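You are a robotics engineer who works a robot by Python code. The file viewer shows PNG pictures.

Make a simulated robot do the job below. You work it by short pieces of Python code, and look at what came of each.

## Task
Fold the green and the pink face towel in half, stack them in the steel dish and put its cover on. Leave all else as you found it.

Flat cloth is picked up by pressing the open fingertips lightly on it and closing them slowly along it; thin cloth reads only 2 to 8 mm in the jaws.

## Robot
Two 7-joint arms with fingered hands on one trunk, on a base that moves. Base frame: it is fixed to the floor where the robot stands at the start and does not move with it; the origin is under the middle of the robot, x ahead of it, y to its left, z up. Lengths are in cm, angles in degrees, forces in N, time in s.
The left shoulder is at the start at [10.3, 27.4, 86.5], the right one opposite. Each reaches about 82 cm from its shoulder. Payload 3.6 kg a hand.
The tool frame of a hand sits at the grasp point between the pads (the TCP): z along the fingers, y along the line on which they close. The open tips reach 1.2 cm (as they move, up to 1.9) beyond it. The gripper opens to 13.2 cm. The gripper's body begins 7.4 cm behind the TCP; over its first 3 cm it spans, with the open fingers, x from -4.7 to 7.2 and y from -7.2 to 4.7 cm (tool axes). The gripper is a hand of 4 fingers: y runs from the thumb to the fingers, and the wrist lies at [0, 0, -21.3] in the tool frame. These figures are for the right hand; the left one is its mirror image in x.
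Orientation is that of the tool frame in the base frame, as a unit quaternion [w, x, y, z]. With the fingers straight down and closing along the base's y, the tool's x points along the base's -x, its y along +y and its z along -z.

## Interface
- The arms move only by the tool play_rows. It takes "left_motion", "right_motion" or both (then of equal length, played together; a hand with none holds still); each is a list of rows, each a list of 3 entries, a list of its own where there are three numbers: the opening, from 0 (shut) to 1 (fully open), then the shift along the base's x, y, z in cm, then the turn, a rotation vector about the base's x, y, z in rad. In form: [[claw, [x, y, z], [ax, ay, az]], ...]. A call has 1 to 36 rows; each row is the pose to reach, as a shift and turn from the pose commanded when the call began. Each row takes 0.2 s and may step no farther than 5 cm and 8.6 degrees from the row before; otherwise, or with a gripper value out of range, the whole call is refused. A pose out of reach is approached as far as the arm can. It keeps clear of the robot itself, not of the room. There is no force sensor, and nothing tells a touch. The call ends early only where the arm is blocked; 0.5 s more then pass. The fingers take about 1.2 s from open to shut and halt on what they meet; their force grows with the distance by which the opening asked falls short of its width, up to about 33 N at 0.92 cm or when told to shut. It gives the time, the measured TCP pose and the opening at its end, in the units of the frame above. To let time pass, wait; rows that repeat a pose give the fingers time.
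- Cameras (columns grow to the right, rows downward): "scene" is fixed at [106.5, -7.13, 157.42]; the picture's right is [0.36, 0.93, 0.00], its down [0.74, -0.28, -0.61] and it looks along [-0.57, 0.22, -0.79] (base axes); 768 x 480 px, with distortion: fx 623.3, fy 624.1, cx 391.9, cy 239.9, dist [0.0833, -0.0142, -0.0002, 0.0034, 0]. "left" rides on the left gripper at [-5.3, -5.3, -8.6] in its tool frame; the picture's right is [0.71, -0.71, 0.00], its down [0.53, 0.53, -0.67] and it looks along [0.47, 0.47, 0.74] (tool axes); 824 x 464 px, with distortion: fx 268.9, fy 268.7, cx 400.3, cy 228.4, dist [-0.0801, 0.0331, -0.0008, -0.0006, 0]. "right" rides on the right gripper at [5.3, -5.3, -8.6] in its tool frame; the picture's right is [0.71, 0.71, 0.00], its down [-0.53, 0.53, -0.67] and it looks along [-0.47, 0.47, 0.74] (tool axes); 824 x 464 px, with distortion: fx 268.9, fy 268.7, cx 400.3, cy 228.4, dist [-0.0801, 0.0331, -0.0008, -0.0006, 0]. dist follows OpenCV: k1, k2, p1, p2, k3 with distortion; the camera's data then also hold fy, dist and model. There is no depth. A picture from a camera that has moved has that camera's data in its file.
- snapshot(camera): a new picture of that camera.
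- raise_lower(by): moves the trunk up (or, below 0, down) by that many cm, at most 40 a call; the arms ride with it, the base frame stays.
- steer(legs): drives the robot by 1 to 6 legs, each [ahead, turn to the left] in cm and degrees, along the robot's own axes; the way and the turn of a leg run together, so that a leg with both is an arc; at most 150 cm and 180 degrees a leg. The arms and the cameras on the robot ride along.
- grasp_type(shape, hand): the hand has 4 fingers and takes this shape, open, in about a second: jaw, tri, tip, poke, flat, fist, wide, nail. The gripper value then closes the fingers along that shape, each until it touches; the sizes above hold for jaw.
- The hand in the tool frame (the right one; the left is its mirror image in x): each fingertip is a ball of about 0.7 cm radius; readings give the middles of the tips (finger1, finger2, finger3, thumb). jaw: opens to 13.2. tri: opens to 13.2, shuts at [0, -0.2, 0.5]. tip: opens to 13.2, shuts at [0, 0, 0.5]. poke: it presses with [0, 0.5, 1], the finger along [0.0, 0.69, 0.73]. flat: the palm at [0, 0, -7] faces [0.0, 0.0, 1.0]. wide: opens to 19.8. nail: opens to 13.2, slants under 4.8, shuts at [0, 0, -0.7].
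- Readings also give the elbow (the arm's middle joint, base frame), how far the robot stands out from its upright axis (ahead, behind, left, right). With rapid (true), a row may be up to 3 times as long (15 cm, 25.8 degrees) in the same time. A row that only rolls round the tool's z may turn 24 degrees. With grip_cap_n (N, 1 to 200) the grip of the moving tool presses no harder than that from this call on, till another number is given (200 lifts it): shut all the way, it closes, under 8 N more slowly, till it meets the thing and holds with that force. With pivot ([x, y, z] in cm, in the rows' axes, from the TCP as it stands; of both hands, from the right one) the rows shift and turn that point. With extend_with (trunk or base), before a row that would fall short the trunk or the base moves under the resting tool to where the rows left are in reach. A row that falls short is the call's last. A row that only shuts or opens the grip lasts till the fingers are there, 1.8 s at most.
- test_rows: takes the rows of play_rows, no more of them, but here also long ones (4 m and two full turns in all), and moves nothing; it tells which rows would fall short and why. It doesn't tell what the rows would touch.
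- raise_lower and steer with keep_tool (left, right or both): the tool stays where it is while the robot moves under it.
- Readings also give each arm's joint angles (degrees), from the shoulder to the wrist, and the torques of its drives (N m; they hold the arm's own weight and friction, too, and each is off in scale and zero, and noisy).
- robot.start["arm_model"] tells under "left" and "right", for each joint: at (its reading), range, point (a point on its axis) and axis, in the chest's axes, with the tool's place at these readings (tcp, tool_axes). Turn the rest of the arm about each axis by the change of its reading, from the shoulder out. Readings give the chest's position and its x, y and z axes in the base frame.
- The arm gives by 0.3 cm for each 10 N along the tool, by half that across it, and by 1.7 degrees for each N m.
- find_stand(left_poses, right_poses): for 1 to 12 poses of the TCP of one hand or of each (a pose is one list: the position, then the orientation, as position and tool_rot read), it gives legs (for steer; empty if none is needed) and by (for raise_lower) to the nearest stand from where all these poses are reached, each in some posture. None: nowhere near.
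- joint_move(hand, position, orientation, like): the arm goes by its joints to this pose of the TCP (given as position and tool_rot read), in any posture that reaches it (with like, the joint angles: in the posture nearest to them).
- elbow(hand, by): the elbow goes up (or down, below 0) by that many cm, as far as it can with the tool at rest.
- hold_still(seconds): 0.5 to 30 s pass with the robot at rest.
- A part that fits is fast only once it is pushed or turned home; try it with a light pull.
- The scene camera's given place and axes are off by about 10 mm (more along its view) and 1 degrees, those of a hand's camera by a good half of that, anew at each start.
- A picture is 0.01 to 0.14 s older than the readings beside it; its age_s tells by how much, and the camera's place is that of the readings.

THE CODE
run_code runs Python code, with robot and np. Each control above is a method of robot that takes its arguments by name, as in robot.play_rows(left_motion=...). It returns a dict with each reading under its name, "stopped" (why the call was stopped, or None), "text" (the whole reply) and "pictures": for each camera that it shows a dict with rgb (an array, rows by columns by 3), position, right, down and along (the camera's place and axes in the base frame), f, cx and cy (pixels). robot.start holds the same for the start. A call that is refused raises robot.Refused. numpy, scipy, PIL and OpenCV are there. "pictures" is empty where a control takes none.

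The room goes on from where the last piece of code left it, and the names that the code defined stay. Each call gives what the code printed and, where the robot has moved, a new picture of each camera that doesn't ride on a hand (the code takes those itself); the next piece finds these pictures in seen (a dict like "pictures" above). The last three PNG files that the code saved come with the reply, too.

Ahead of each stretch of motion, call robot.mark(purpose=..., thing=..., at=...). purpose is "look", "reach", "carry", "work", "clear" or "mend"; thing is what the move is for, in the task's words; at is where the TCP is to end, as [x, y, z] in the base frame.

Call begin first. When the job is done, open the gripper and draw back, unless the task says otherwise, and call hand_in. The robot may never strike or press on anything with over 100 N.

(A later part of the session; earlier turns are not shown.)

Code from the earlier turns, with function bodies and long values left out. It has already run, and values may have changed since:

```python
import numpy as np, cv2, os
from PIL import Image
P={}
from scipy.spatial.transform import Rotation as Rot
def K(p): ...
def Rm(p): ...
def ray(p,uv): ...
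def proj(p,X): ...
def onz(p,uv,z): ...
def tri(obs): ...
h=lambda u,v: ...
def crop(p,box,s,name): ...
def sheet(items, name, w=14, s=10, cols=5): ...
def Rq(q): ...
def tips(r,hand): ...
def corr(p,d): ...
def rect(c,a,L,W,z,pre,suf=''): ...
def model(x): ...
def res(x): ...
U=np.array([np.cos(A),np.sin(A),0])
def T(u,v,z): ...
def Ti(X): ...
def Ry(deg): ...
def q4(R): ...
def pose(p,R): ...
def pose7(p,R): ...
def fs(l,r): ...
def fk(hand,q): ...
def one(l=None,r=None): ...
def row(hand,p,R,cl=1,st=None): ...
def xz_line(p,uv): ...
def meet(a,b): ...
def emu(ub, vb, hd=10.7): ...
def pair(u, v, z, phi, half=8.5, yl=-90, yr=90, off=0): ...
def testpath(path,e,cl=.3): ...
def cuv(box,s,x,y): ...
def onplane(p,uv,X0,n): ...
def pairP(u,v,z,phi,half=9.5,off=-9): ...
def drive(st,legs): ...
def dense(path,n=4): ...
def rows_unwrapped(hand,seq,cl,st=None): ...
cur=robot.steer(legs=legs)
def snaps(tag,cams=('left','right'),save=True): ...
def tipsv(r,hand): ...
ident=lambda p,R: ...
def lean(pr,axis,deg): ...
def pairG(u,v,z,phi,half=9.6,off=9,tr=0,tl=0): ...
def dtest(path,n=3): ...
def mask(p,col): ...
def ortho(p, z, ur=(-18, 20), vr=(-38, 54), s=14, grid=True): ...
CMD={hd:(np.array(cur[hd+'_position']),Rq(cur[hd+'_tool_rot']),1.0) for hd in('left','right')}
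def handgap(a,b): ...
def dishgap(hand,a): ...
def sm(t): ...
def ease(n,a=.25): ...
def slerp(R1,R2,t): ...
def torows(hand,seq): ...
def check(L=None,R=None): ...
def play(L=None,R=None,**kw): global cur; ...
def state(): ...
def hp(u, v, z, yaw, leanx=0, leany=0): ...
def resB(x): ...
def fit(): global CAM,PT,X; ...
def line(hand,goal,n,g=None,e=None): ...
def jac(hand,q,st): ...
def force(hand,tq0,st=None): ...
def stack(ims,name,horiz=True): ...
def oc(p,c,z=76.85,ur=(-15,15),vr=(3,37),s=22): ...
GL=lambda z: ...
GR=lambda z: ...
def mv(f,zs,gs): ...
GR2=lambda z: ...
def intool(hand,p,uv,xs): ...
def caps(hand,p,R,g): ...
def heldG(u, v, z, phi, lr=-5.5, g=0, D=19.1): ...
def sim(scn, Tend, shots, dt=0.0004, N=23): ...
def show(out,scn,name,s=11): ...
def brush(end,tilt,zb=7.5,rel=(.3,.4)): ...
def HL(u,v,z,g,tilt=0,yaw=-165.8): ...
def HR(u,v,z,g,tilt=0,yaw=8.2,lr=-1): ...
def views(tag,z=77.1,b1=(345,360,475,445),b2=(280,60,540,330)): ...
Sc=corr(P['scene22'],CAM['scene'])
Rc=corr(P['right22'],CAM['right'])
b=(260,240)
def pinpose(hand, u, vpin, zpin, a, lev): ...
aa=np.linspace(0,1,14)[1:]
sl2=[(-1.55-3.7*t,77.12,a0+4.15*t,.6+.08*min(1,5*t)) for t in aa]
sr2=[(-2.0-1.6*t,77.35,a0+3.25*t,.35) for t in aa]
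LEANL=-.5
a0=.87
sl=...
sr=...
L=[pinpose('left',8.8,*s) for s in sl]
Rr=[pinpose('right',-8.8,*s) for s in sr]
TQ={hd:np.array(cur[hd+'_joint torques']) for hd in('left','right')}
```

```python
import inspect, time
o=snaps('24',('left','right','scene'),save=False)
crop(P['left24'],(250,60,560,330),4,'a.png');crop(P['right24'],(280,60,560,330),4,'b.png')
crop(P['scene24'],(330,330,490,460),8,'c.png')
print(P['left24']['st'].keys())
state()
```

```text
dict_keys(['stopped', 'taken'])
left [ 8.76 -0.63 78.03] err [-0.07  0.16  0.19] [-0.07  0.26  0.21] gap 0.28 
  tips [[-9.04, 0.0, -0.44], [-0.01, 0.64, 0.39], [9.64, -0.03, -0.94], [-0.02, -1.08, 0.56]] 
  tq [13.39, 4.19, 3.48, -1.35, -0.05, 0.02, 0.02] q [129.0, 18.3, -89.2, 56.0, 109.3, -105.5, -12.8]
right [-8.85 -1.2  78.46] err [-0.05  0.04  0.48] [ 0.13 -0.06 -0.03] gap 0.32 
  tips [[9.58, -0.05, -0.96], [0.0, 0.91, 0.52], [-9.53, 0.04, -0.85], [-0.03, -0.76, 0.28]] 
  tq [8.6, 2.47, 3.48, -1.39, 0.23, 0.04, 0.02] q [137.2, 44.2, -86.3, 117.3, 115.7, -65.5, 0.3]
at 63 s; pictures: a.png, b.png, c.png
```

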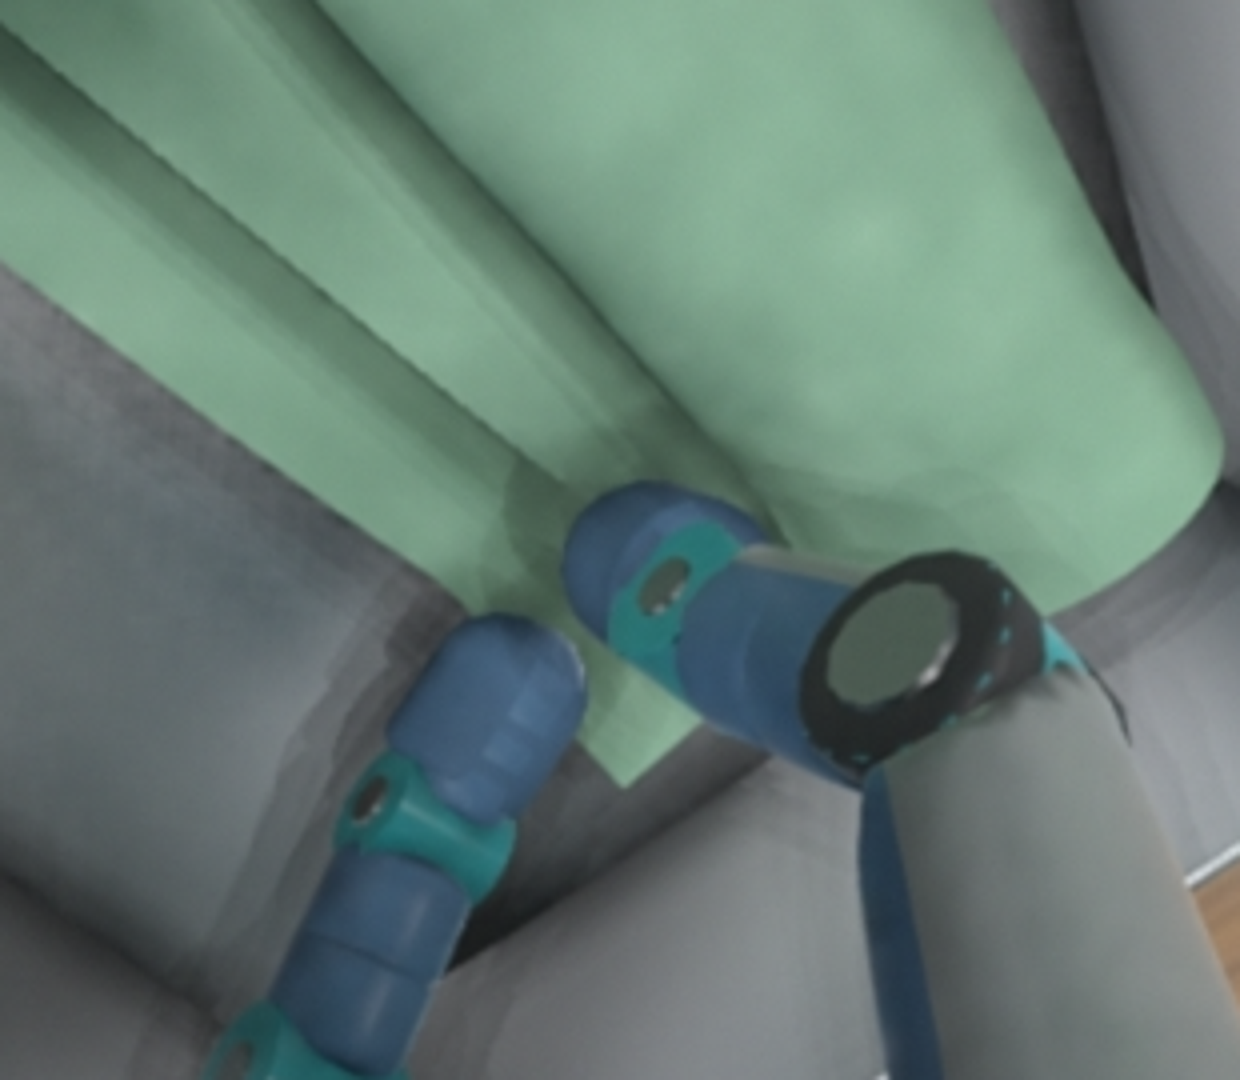

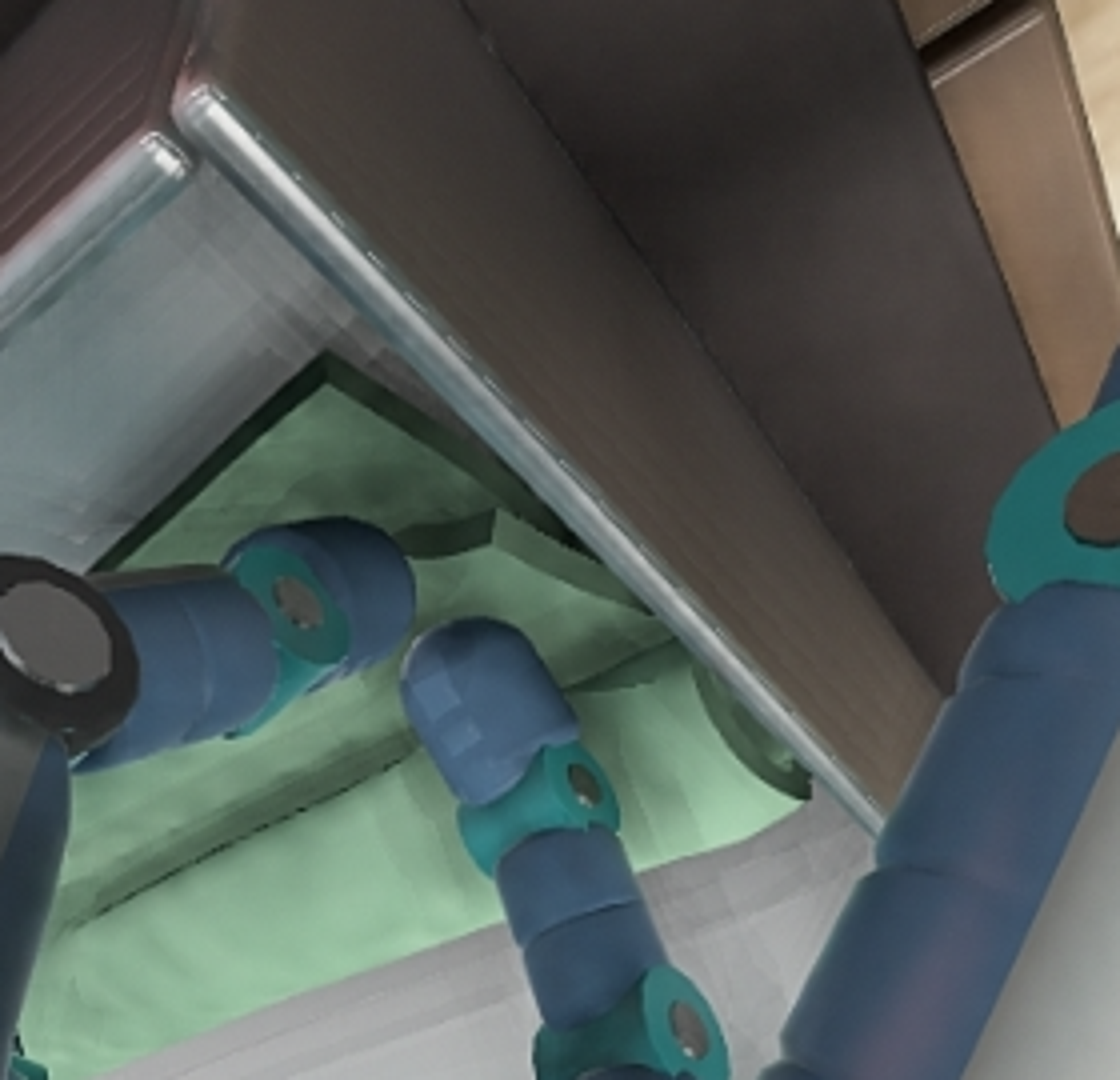

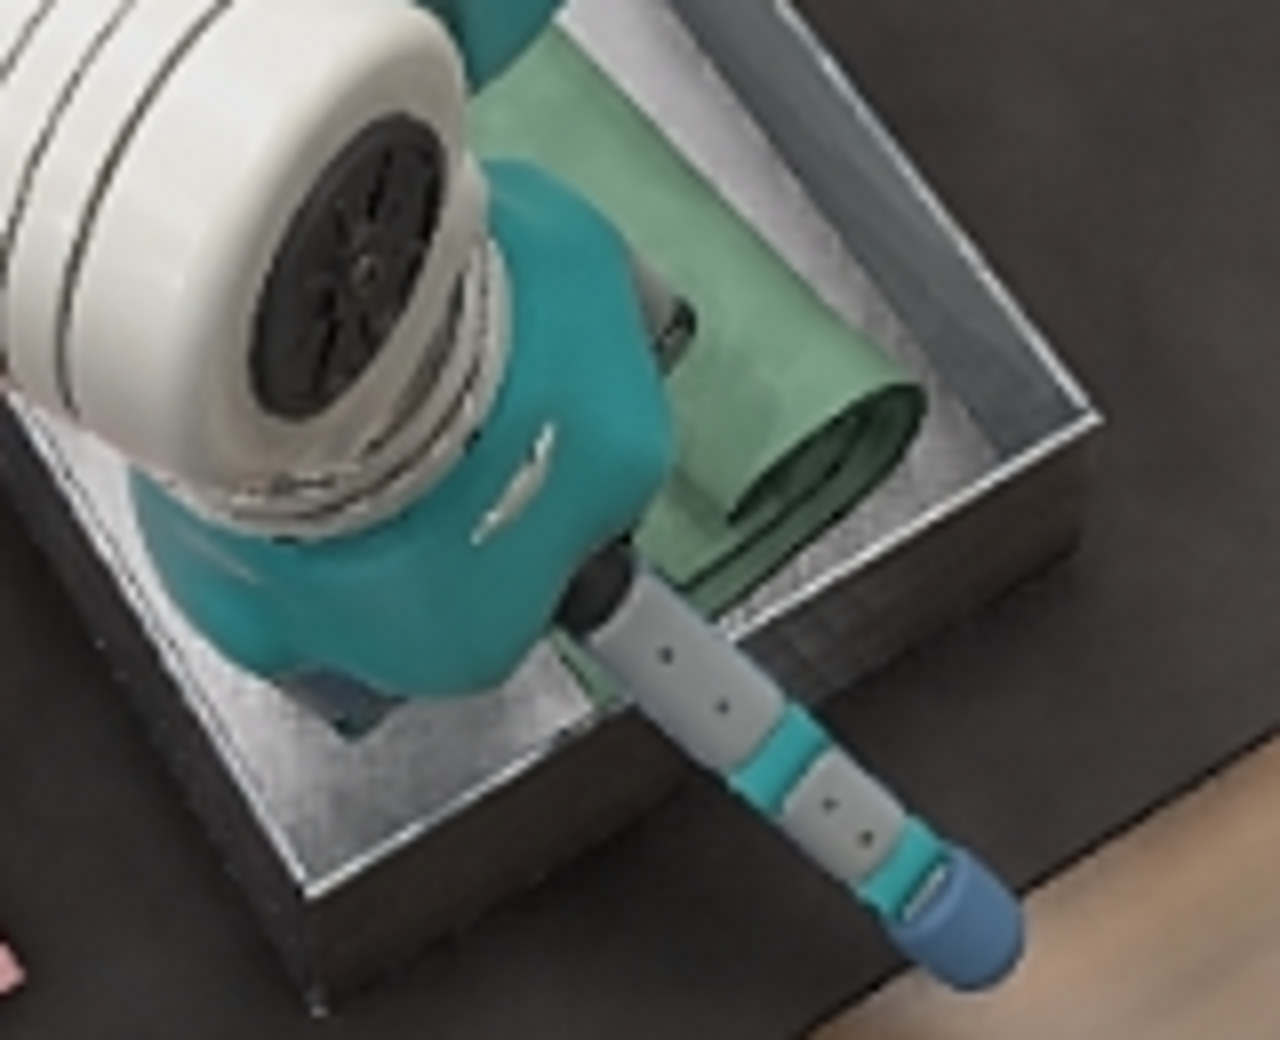

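```python
pL=corr(P['left24'],CAM['left']);box=(250,60,560,330)
print('cam',Ti(pL['position']))
print([k for k in cur.keys()])
def tipsT(hd,st=None):
    st=st or cur
    q=st[hd+'_tool_rot'];R_=Rot.from_quat([q[1],q[2],q[3],q[0]]);p=np.array(st[hd+'_position'])
    return p,R_
try:
    p,R_=tipsT('left')
    for t in ([-0.01,0.64,0.39],[-0.02,-1.08,0.56]):
        X=p+R_.apply(t);uv=proj(pL,X)[0];print('tip',Ti(X).round(2),'px',((uv-box[:2]+.5)*4).round())
except Exception as e: print(e)
for name,pts,zs in (('bottom edge',[(5,266),(240,440),(440,585),(590,750),(622,786)],[76.8]),('top edge',[(5,30),(300,275),(500,440),(560,490)],[77.2,77.5]),('flap end',[(322,3),(560,260),(700,420),(790,545)],[77.6,78.0]),('pin c',[(495,695)],[77.45]),('thumb c',[(655,575)],[77.9])):
    for z in zs: print(name,z,[Ti(onz(pL,cuv(box,4,*q),z))[:2].round(2).tolist() for q in pts])
im=Image.fromarray(P['left24']['rgb']);crop(P['left24'],(330,160,470,280),9,'a.png')
Image.fromarray(P['left24']['rgb']).resize((1648,928),Image.BICUBIC).save('b.png')
Image.fromarray(P['right24']['rgb']).resize((1648,928),Image.BICUBIC).save('c.png')
```

```text
cam [ 2.67  0.66 86.96]
['stopped', 'text', 'time', 'left_position', 'left_tool_rot', 'left_finger_gap', 'left_shape', 'left_fingertips', 'left_joint angles', 'left_joint torques', 'left_elbow', 'right_position', 'right_tool_rot', 'right_finger_gap', 'right_shape', 'right_fingertips', 'right_joint angles', 'right_joint torques', 'right_elbow', "left joints allow a turn about the tool's z of", "right joints allow a turn about the tool's z of", 'trunk travel left (down, up)', 'robot x, y, heading', 'stands out', 'chest position', 'chest axes', 'pictures']
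tip [ 8.9  -1.1  77.47] px [526. 685.]
tip [ 8.46  0.54 77.82] px [642. 583.]
bottom edge 76.8 [[2.95, -2.24], [5.25, -1.75], [7.69, -1.21], [10.65, -1.15], [11.41, -1.14]]
top edge 77.2 [[1.77, -0.9], [4.35, -0.31], [6.61, 0.22], [7.41, 0.41]]
top edge 77.5 [[1.79, -0.85], [4.3, -0.28], [6.49, 0.23], [7.27, 0.41]]
flap end 77.6 [[2.86, 1.1], [5.45, 1.57], [7.47, 1.9], [9.28, 2.04]]
flap end 78.0 [[2.85, 1.08], [5.33, 1.53], [7.27, 1.84], [9.0, 1.98]]
pin c 77.45 [[8.8, -1.42]]
thumb c 77.9 [[8.43, 0.69]]
at 63 s; pictures: a.png, b.png, c.png
```

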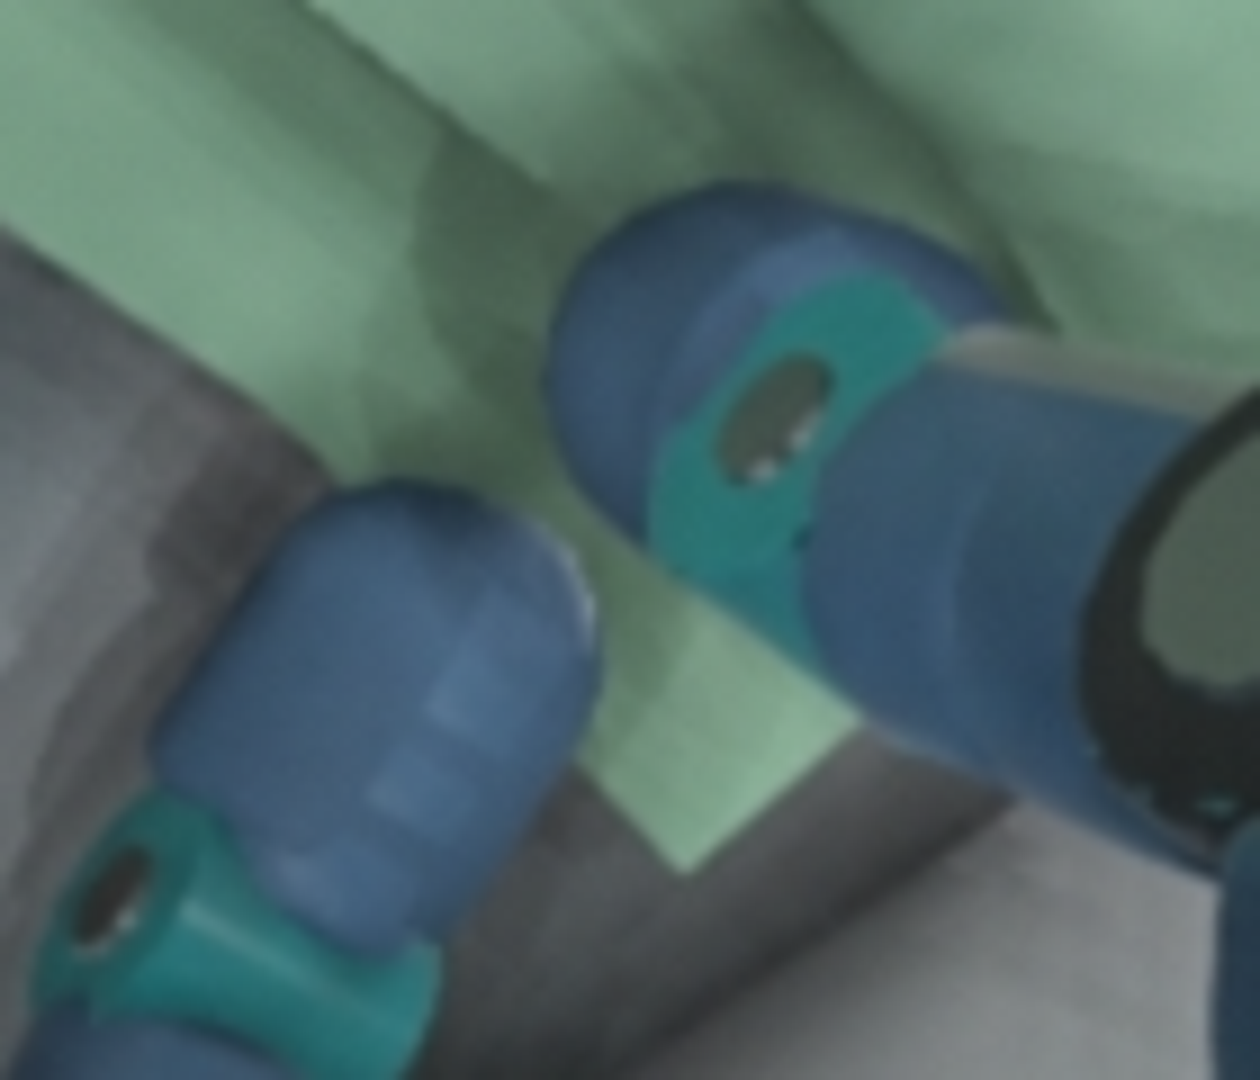

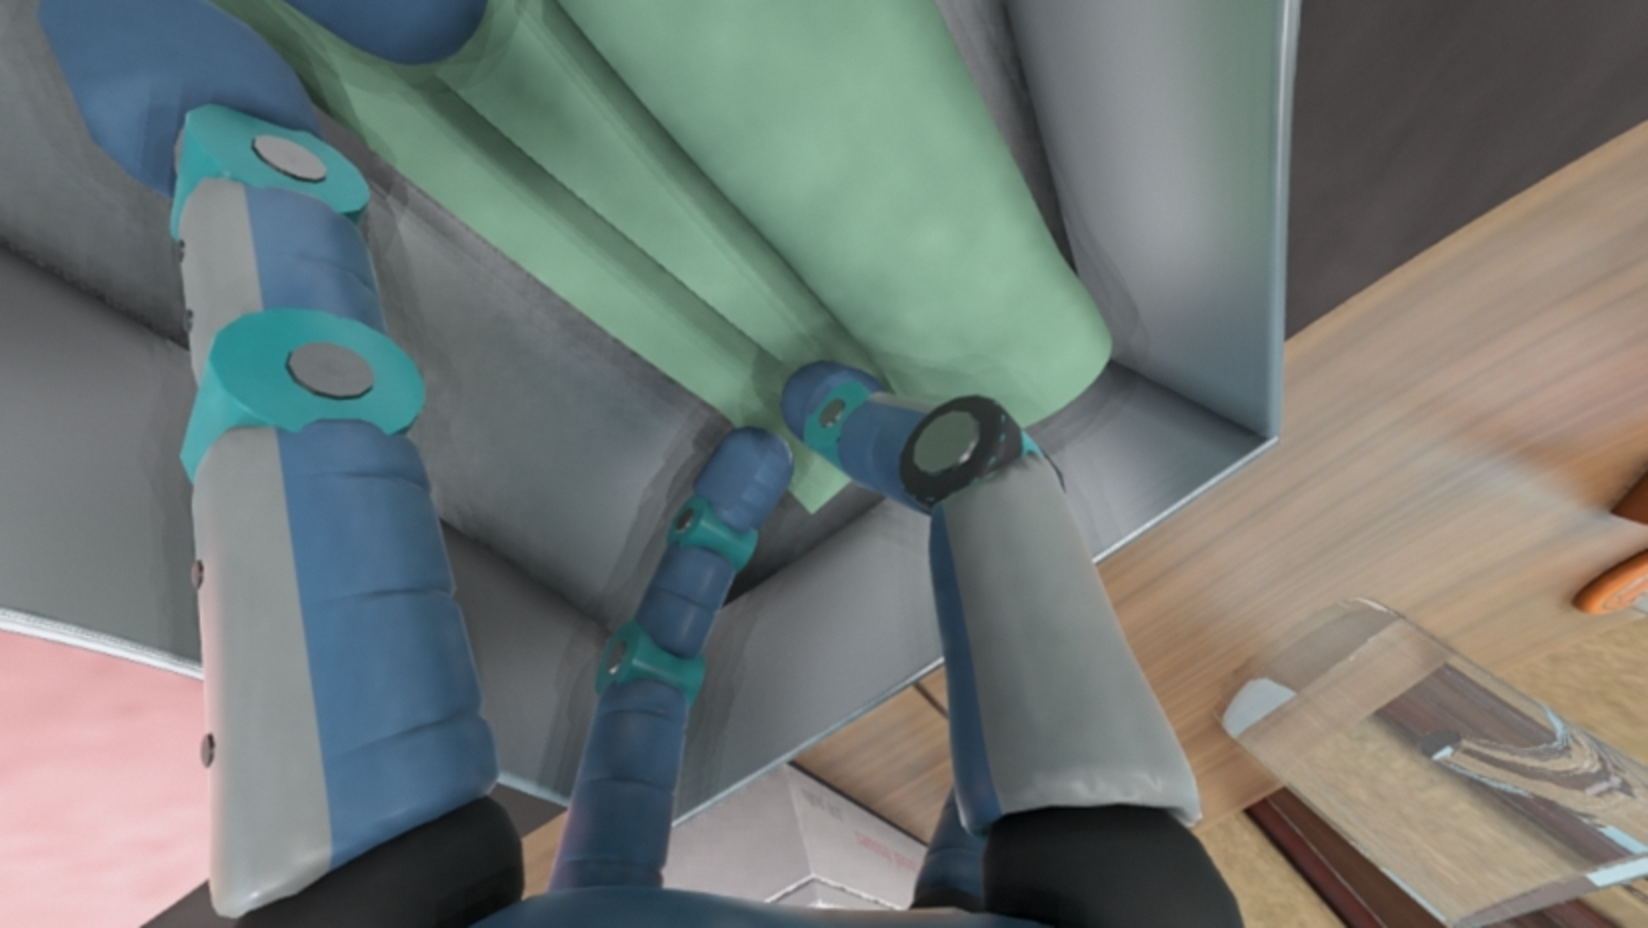

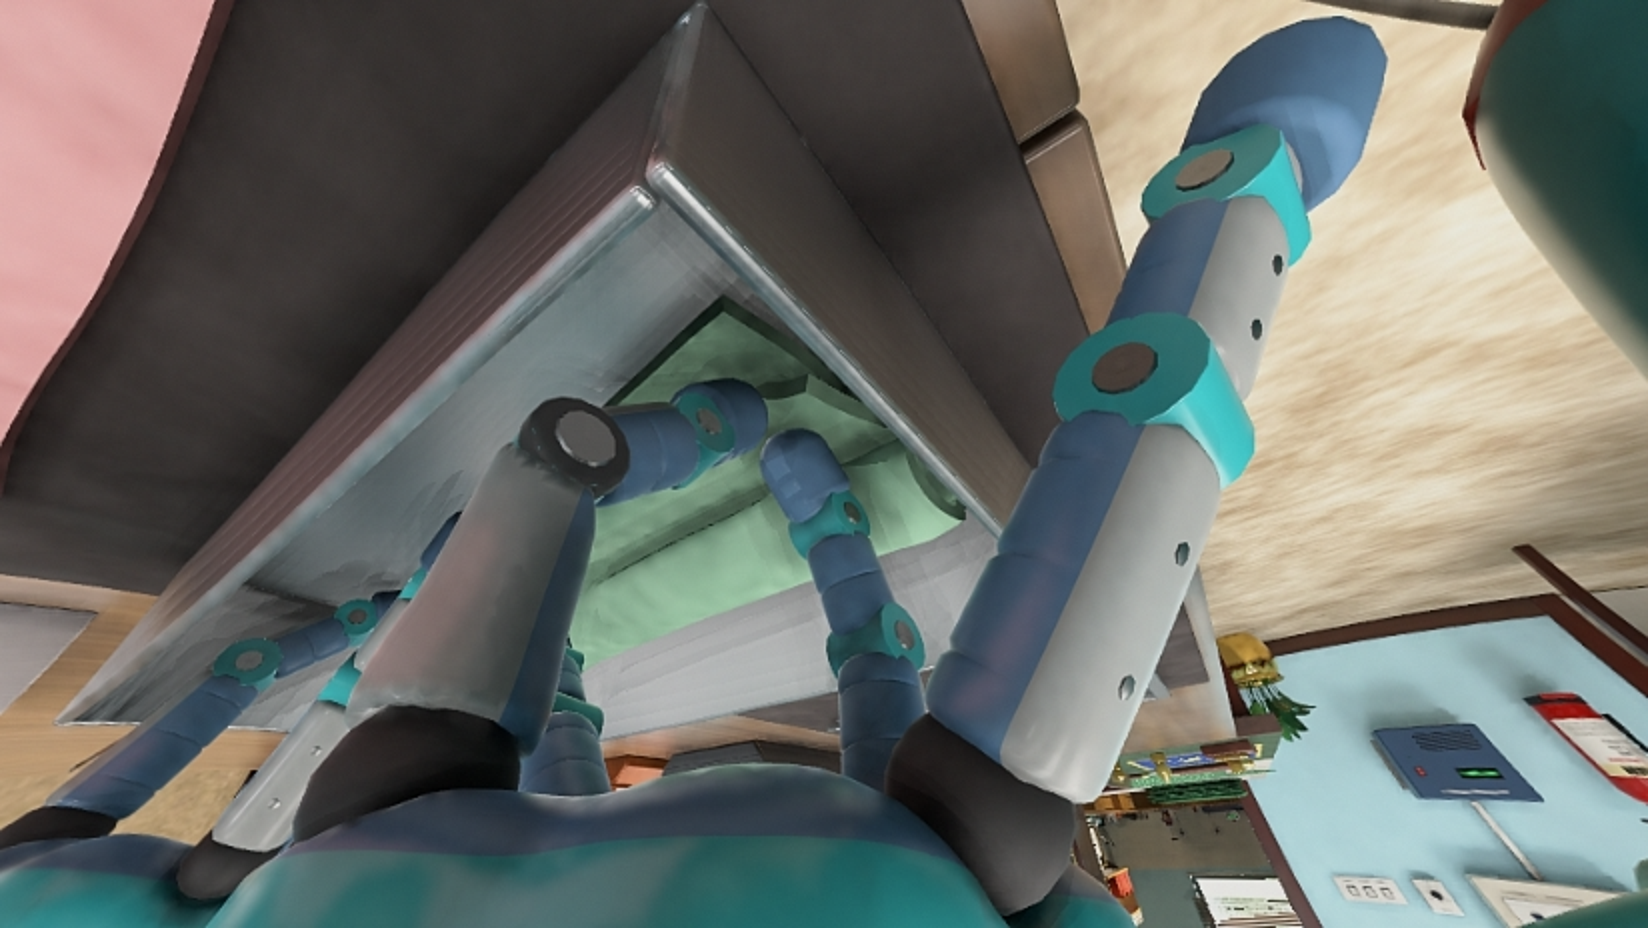

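```python
pR=corr(P['right24'],CAM['right']);box=(280,60,560,330)
p,R_=tipsT('right')
for t in ([0.0, 0.91, 0.52],[-0.03, -0.76, 0.28]):
    X=p+R_.apply(t);uv=proj(pR,X)[0];print('tip',Ti(X).round(2),'px',((uv-box[:2]+.5)*4).round())
for name,pts,zs in (('bottom edge',[(328,385),(230,475),(120,572)],[76.85]),('top edge',[(497,512),(420,535)],[77.2,77.5]),('flap end',[(690,648),(570,692),(400,760),(250,835),(80,925)],[77.5,77.9]),('roll back',[(805,800),(640,875),(400,945),(100,1060)],[77.8,78.3])):
    for z in zs: print(name,z,[Ti(onz(pR,cuv(box,4,*q),z))[:2].round(2).tolist() for q in pts])
def pin2(hand,upin,vpin,zpin,a,lev):
    p,R_,g=pinpose(hand,0,vpin,zpin,a,lev)
    o=R_.apply([0,a if hand=='left' else -a,.48])
    return (T(upin,vpin,zpin)-o,R_,g)
for hd in('left','right'):
    p,R_,g=CMD[hd];a=.87;print(hd,'cmd pin',Ti(p+R_.apply([0,a if hd=='left' else -a,.48])).round(2))
```

```text
tip [-8.94 -0.21 78.12] px [464. 671.]
tip [-8.69 -1.88 78.05] px [353. 605.]
bottom edge 76.85 [[-9.83, -3.54], [-8.18, -3.33], [-6.04, -3.1]]
top edge 77.2 [[-10.28, -1.28], [-9.4, -1.55]]
top edge 77.5 [[-10.44, -1.54], [-9.59, -1.79]]
flap end 77.5 [[-10.92, 1.96], [-9.25, 1.75], [-6.51, 1.53], [-3.36, 1.64], [1.33, 1.94]]
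flap end 77.9 [[-11.11, 1.46], [-9.51, 1.26], [-6.91, 1.05], [-3.91, 1.15], [0.56, 1.43]]
roll back 77.8 [[-10.66, 6.16], [-7.49, 6.6], [-2.72, 6.02], [6.54, 6.38]]
roll back 78.3 [[-10.92, 5.24], [-7.95, 5.65], [-3.48, 5.11], [5.2, 5.45]]
left cmd pin [ 9.01 -1.45 77.12]
right cmd pin [-8.64 -2.   77.35]
at 63 s; pictures: none, as the robot has not moved
```

```python
Ls=[pin2('left',9.0,-1.35,77.75,.87,.54),pin2('left',9.0,-.6,77.75,.87,.54),pin2('left',9.0,-.5,77.1,.87,.6)]
Rs=[CMD['right']]*2+[pin2('right',-8.64,-2.0,77.25,.87,.32)]
for t in (0,.15,.38,.62,.85,1):
    Ls.append(pin2('left',9.0,-.5-1.9*t,77.1,.87+1.38*t,.6+.1*t))
    Rs.append(pin2('right',-8.64,-2.0-1.1*t,77.25,.87+1.8*t,.32+.13*t))
check(Ls,Rs)
```

```text
left step 0.75 3.6 dish gap [0.7 0.8 0.5 0.5 1.2 1.2 1.1 1.1 1. ]
right step 0.18 2.0 dish gap [0.5 0.5 0.5 0.5 0.7 0.8 1.  1.  1.1]
hand gap [1.2 0.7 0.9 0.9 0.7 0.9 1.1 1.3 1.5]
every row is in reach
at 63 s; pictures: scene
```

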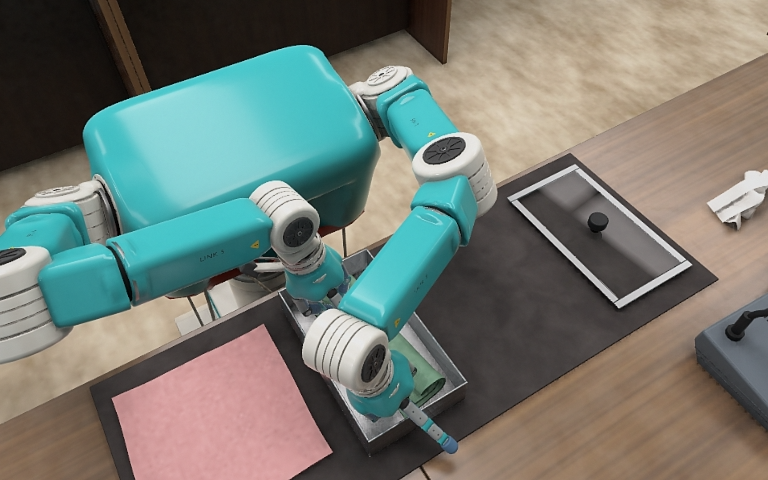

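```python
robot.mark(purpose='mend',thing='green face towel',at=[float(x) for x in Ls[-1][0]])
play(Ls,Rs)
for hd in('left','right'): print(hd,force(hd,TQ[hd])[:2])
o=snaps('25',('left','right','scene'),save=False)
crop(P['left25'],(250,40,600,330),4,'a.png');crop(P['right25'],(260,60,580,330),4,'b.png')
crop(P['scene25'],(330,330,490,460),8,'c.png')
```

```text
t 65.3 stopped None
left [ 8.29 -0.39 78.09] err [-0.14 -0.1   0.18] [-0.16  0.21  0.11] gap 2.86 
  tips [[-9.04, 0.0, -0.44], [0.08, 0.84, -0.21], [9.15, 0.04, -0.5], [-0.03, -1.09, 0.04]] 
  tq [15.47, 4.16, 4.46, -1.55, 0.0, -0.13, 0.09] q [126.5, 26.3, -84.7, 66.3, 110.0, -99.0, -9.1]
right [-9.02 -0.55 78.09] err [ 0.04 -0.03  0.14] [ 0.05 -0.17 -0.06] gap 3.6 
  tips [[9.08, -0.02, -0.49], [-0.06, 1.15, -0.12], [-8.95, 0.01, -0.31], [-0.01, -1.65, 0.08]] 
  tq [10.12, 3.46, 4.48, -2.09, 0.04, 0.14, 0.07] q [139.0, 39.0, -86.9, 113.0, 117.5, -70.5, 0.3]
left (array([ 0.75, -0.7 ,  0.21]), 0.4054693037336237)
right (array([ 3.38, -2.34,  4.07]), 3.8382469363511973)
at 65 s; pictures: scene, a.png, b.png, c.png
```

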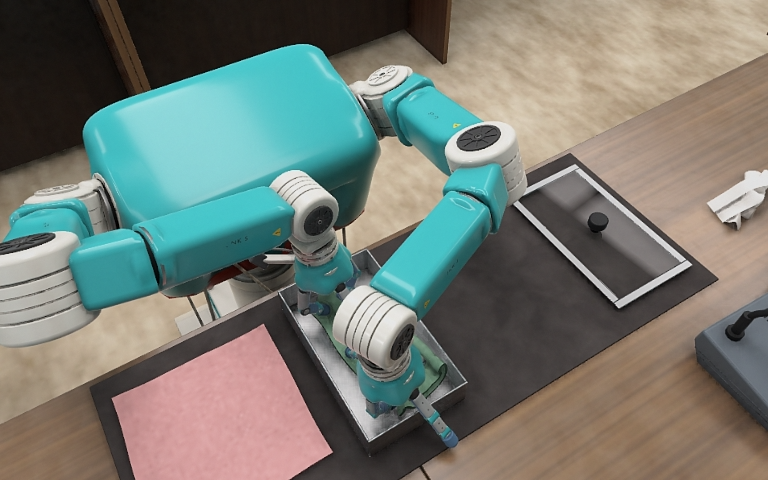

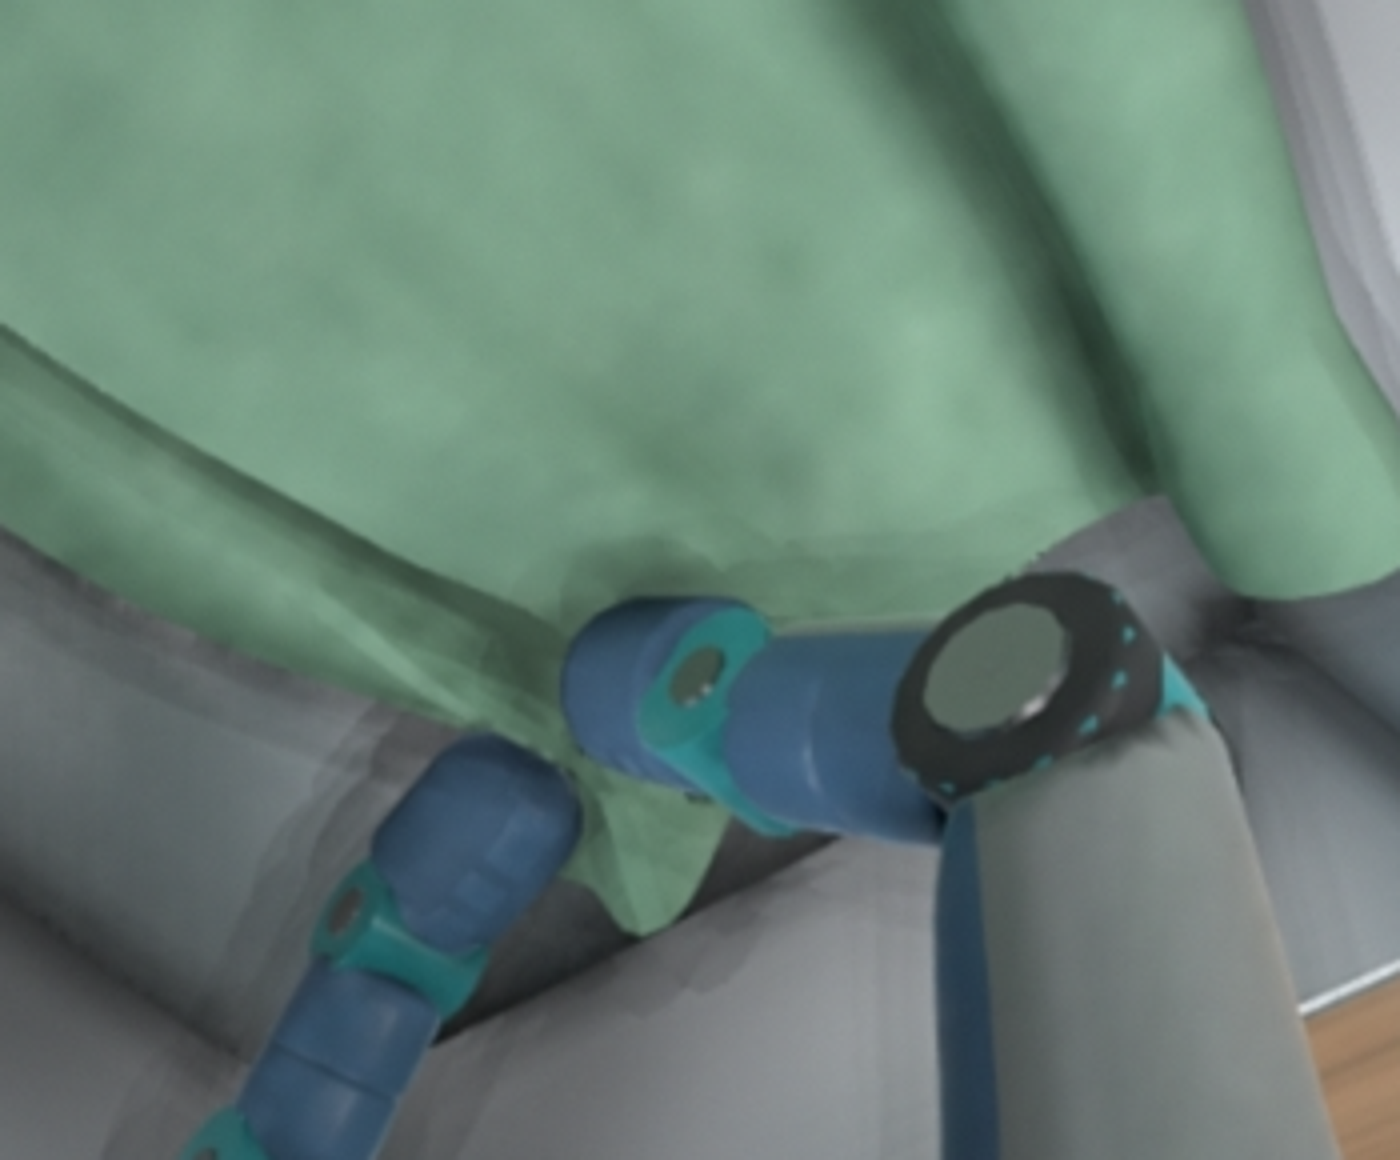

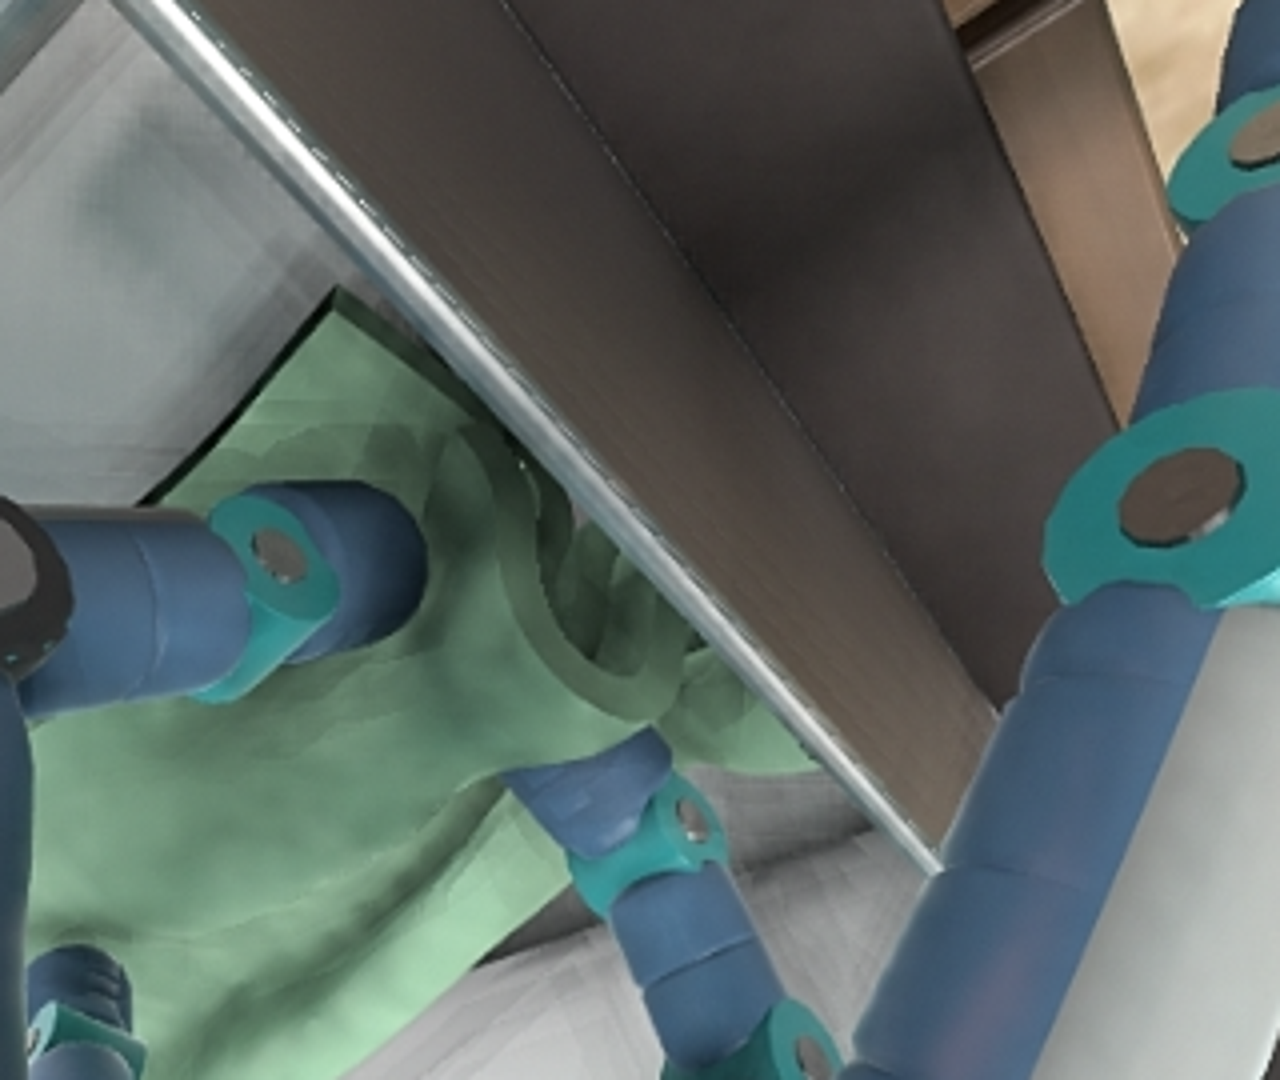

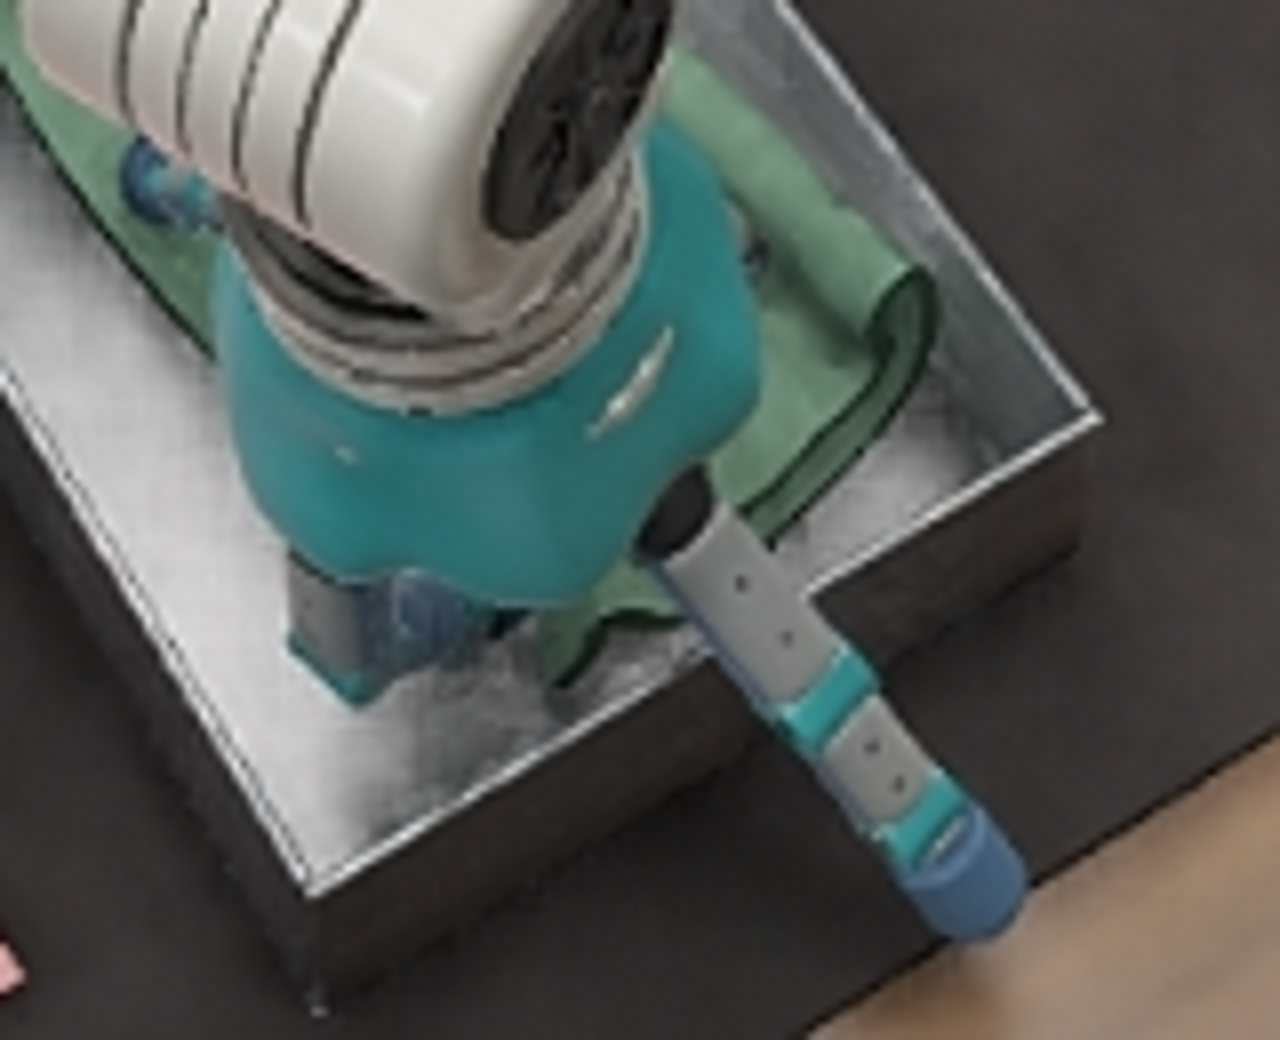

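```python
print(cur['text'])
Image.fromarray(P['left25']['rgb']).resize((1648,928),Image.BICUBIC).save('a.png')
Image.fromarray(P['right25']['rgb']).resize((1648,928),Image.BICUBIC).save('b.png')
stack([oc(P[c+'25'],c,77.2,(-14,14),(-9,9),28) for c in('left','scene','right')],'c.png')
print([r[0] for r in Ls and torows('left',Ls)])
```

```text
time: 65.3
left_position: [73.94, 6.04, 78.09]
left_tool_rot: [-0.076, 0.973, 0.216, -0.004]
left_finger_gap: 2.86
left_shape: tip
left_fingertips: [[-9.04, 0.0, -0.44], [0.08, 0.84, -0.21], [9.15, 0.04, -0.5], [-0.03, -1.09, 0.04]]
left_joint angles: [126.5, 26.3, -84.7, 66.3, 110.0, -99.0, -9.1]
left_joint torques: [15.47, 4.16, 4.46, -1.55, 0.0, -0.13, 0.09]
left_elbow: [56.73, 25.35, 97.81]
right_position: [56.96, 2.67, 78.09]
right_tool_rot: [0.035, -0.162, 0.985, 0.048]
right_finger_gap: 3.6
right_shape: tip
right_fingertips: [[9.08, -0.02, -0.49], [-0.06, 1.15, -0.12], [-8.95, 0.01, -0.31], [-0.01, -1.65, 0.08]]
right_joint angles: [139.0, 39.0, -86.9, 113.0, 117.5, -70.5, 0.3]
right_joint torques: [10.12, 3.46, 4.48, -2.09, 0.04, 0.14, 0.07]
right_elbow: [61.94, -26.99, 105.25]
left joints allow a turn about the tool's z of: [160.0, -200.0]
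right joints allow a turn about the tool's z of: [200.0, -180.0]
trunk travel left (down, up): [-12.5, 55.1]
robot x, y, heading: [22.02, -4.75, 9.7]
stands out: [63.2, 25.9, 33.9, 35.3]
chest position: [27.55, -3.81, 84.87]
chest axes: [[0.9456, 0.1653, -0.2804], [-0.1722, 0.9851, -0.0001], [0.2762, 0.0483, 0.9599]]
[0.025757575757575764, 0.025757575757575764, 0.025757575757575764, 0.025757575757575764, 0.05712121212121212, 0.10521212121212124, 0.15539393939393942, 0.20348484848484846, 0.23484848484848486]
at 65 s; pictures: a.png, b.png, c.png
```

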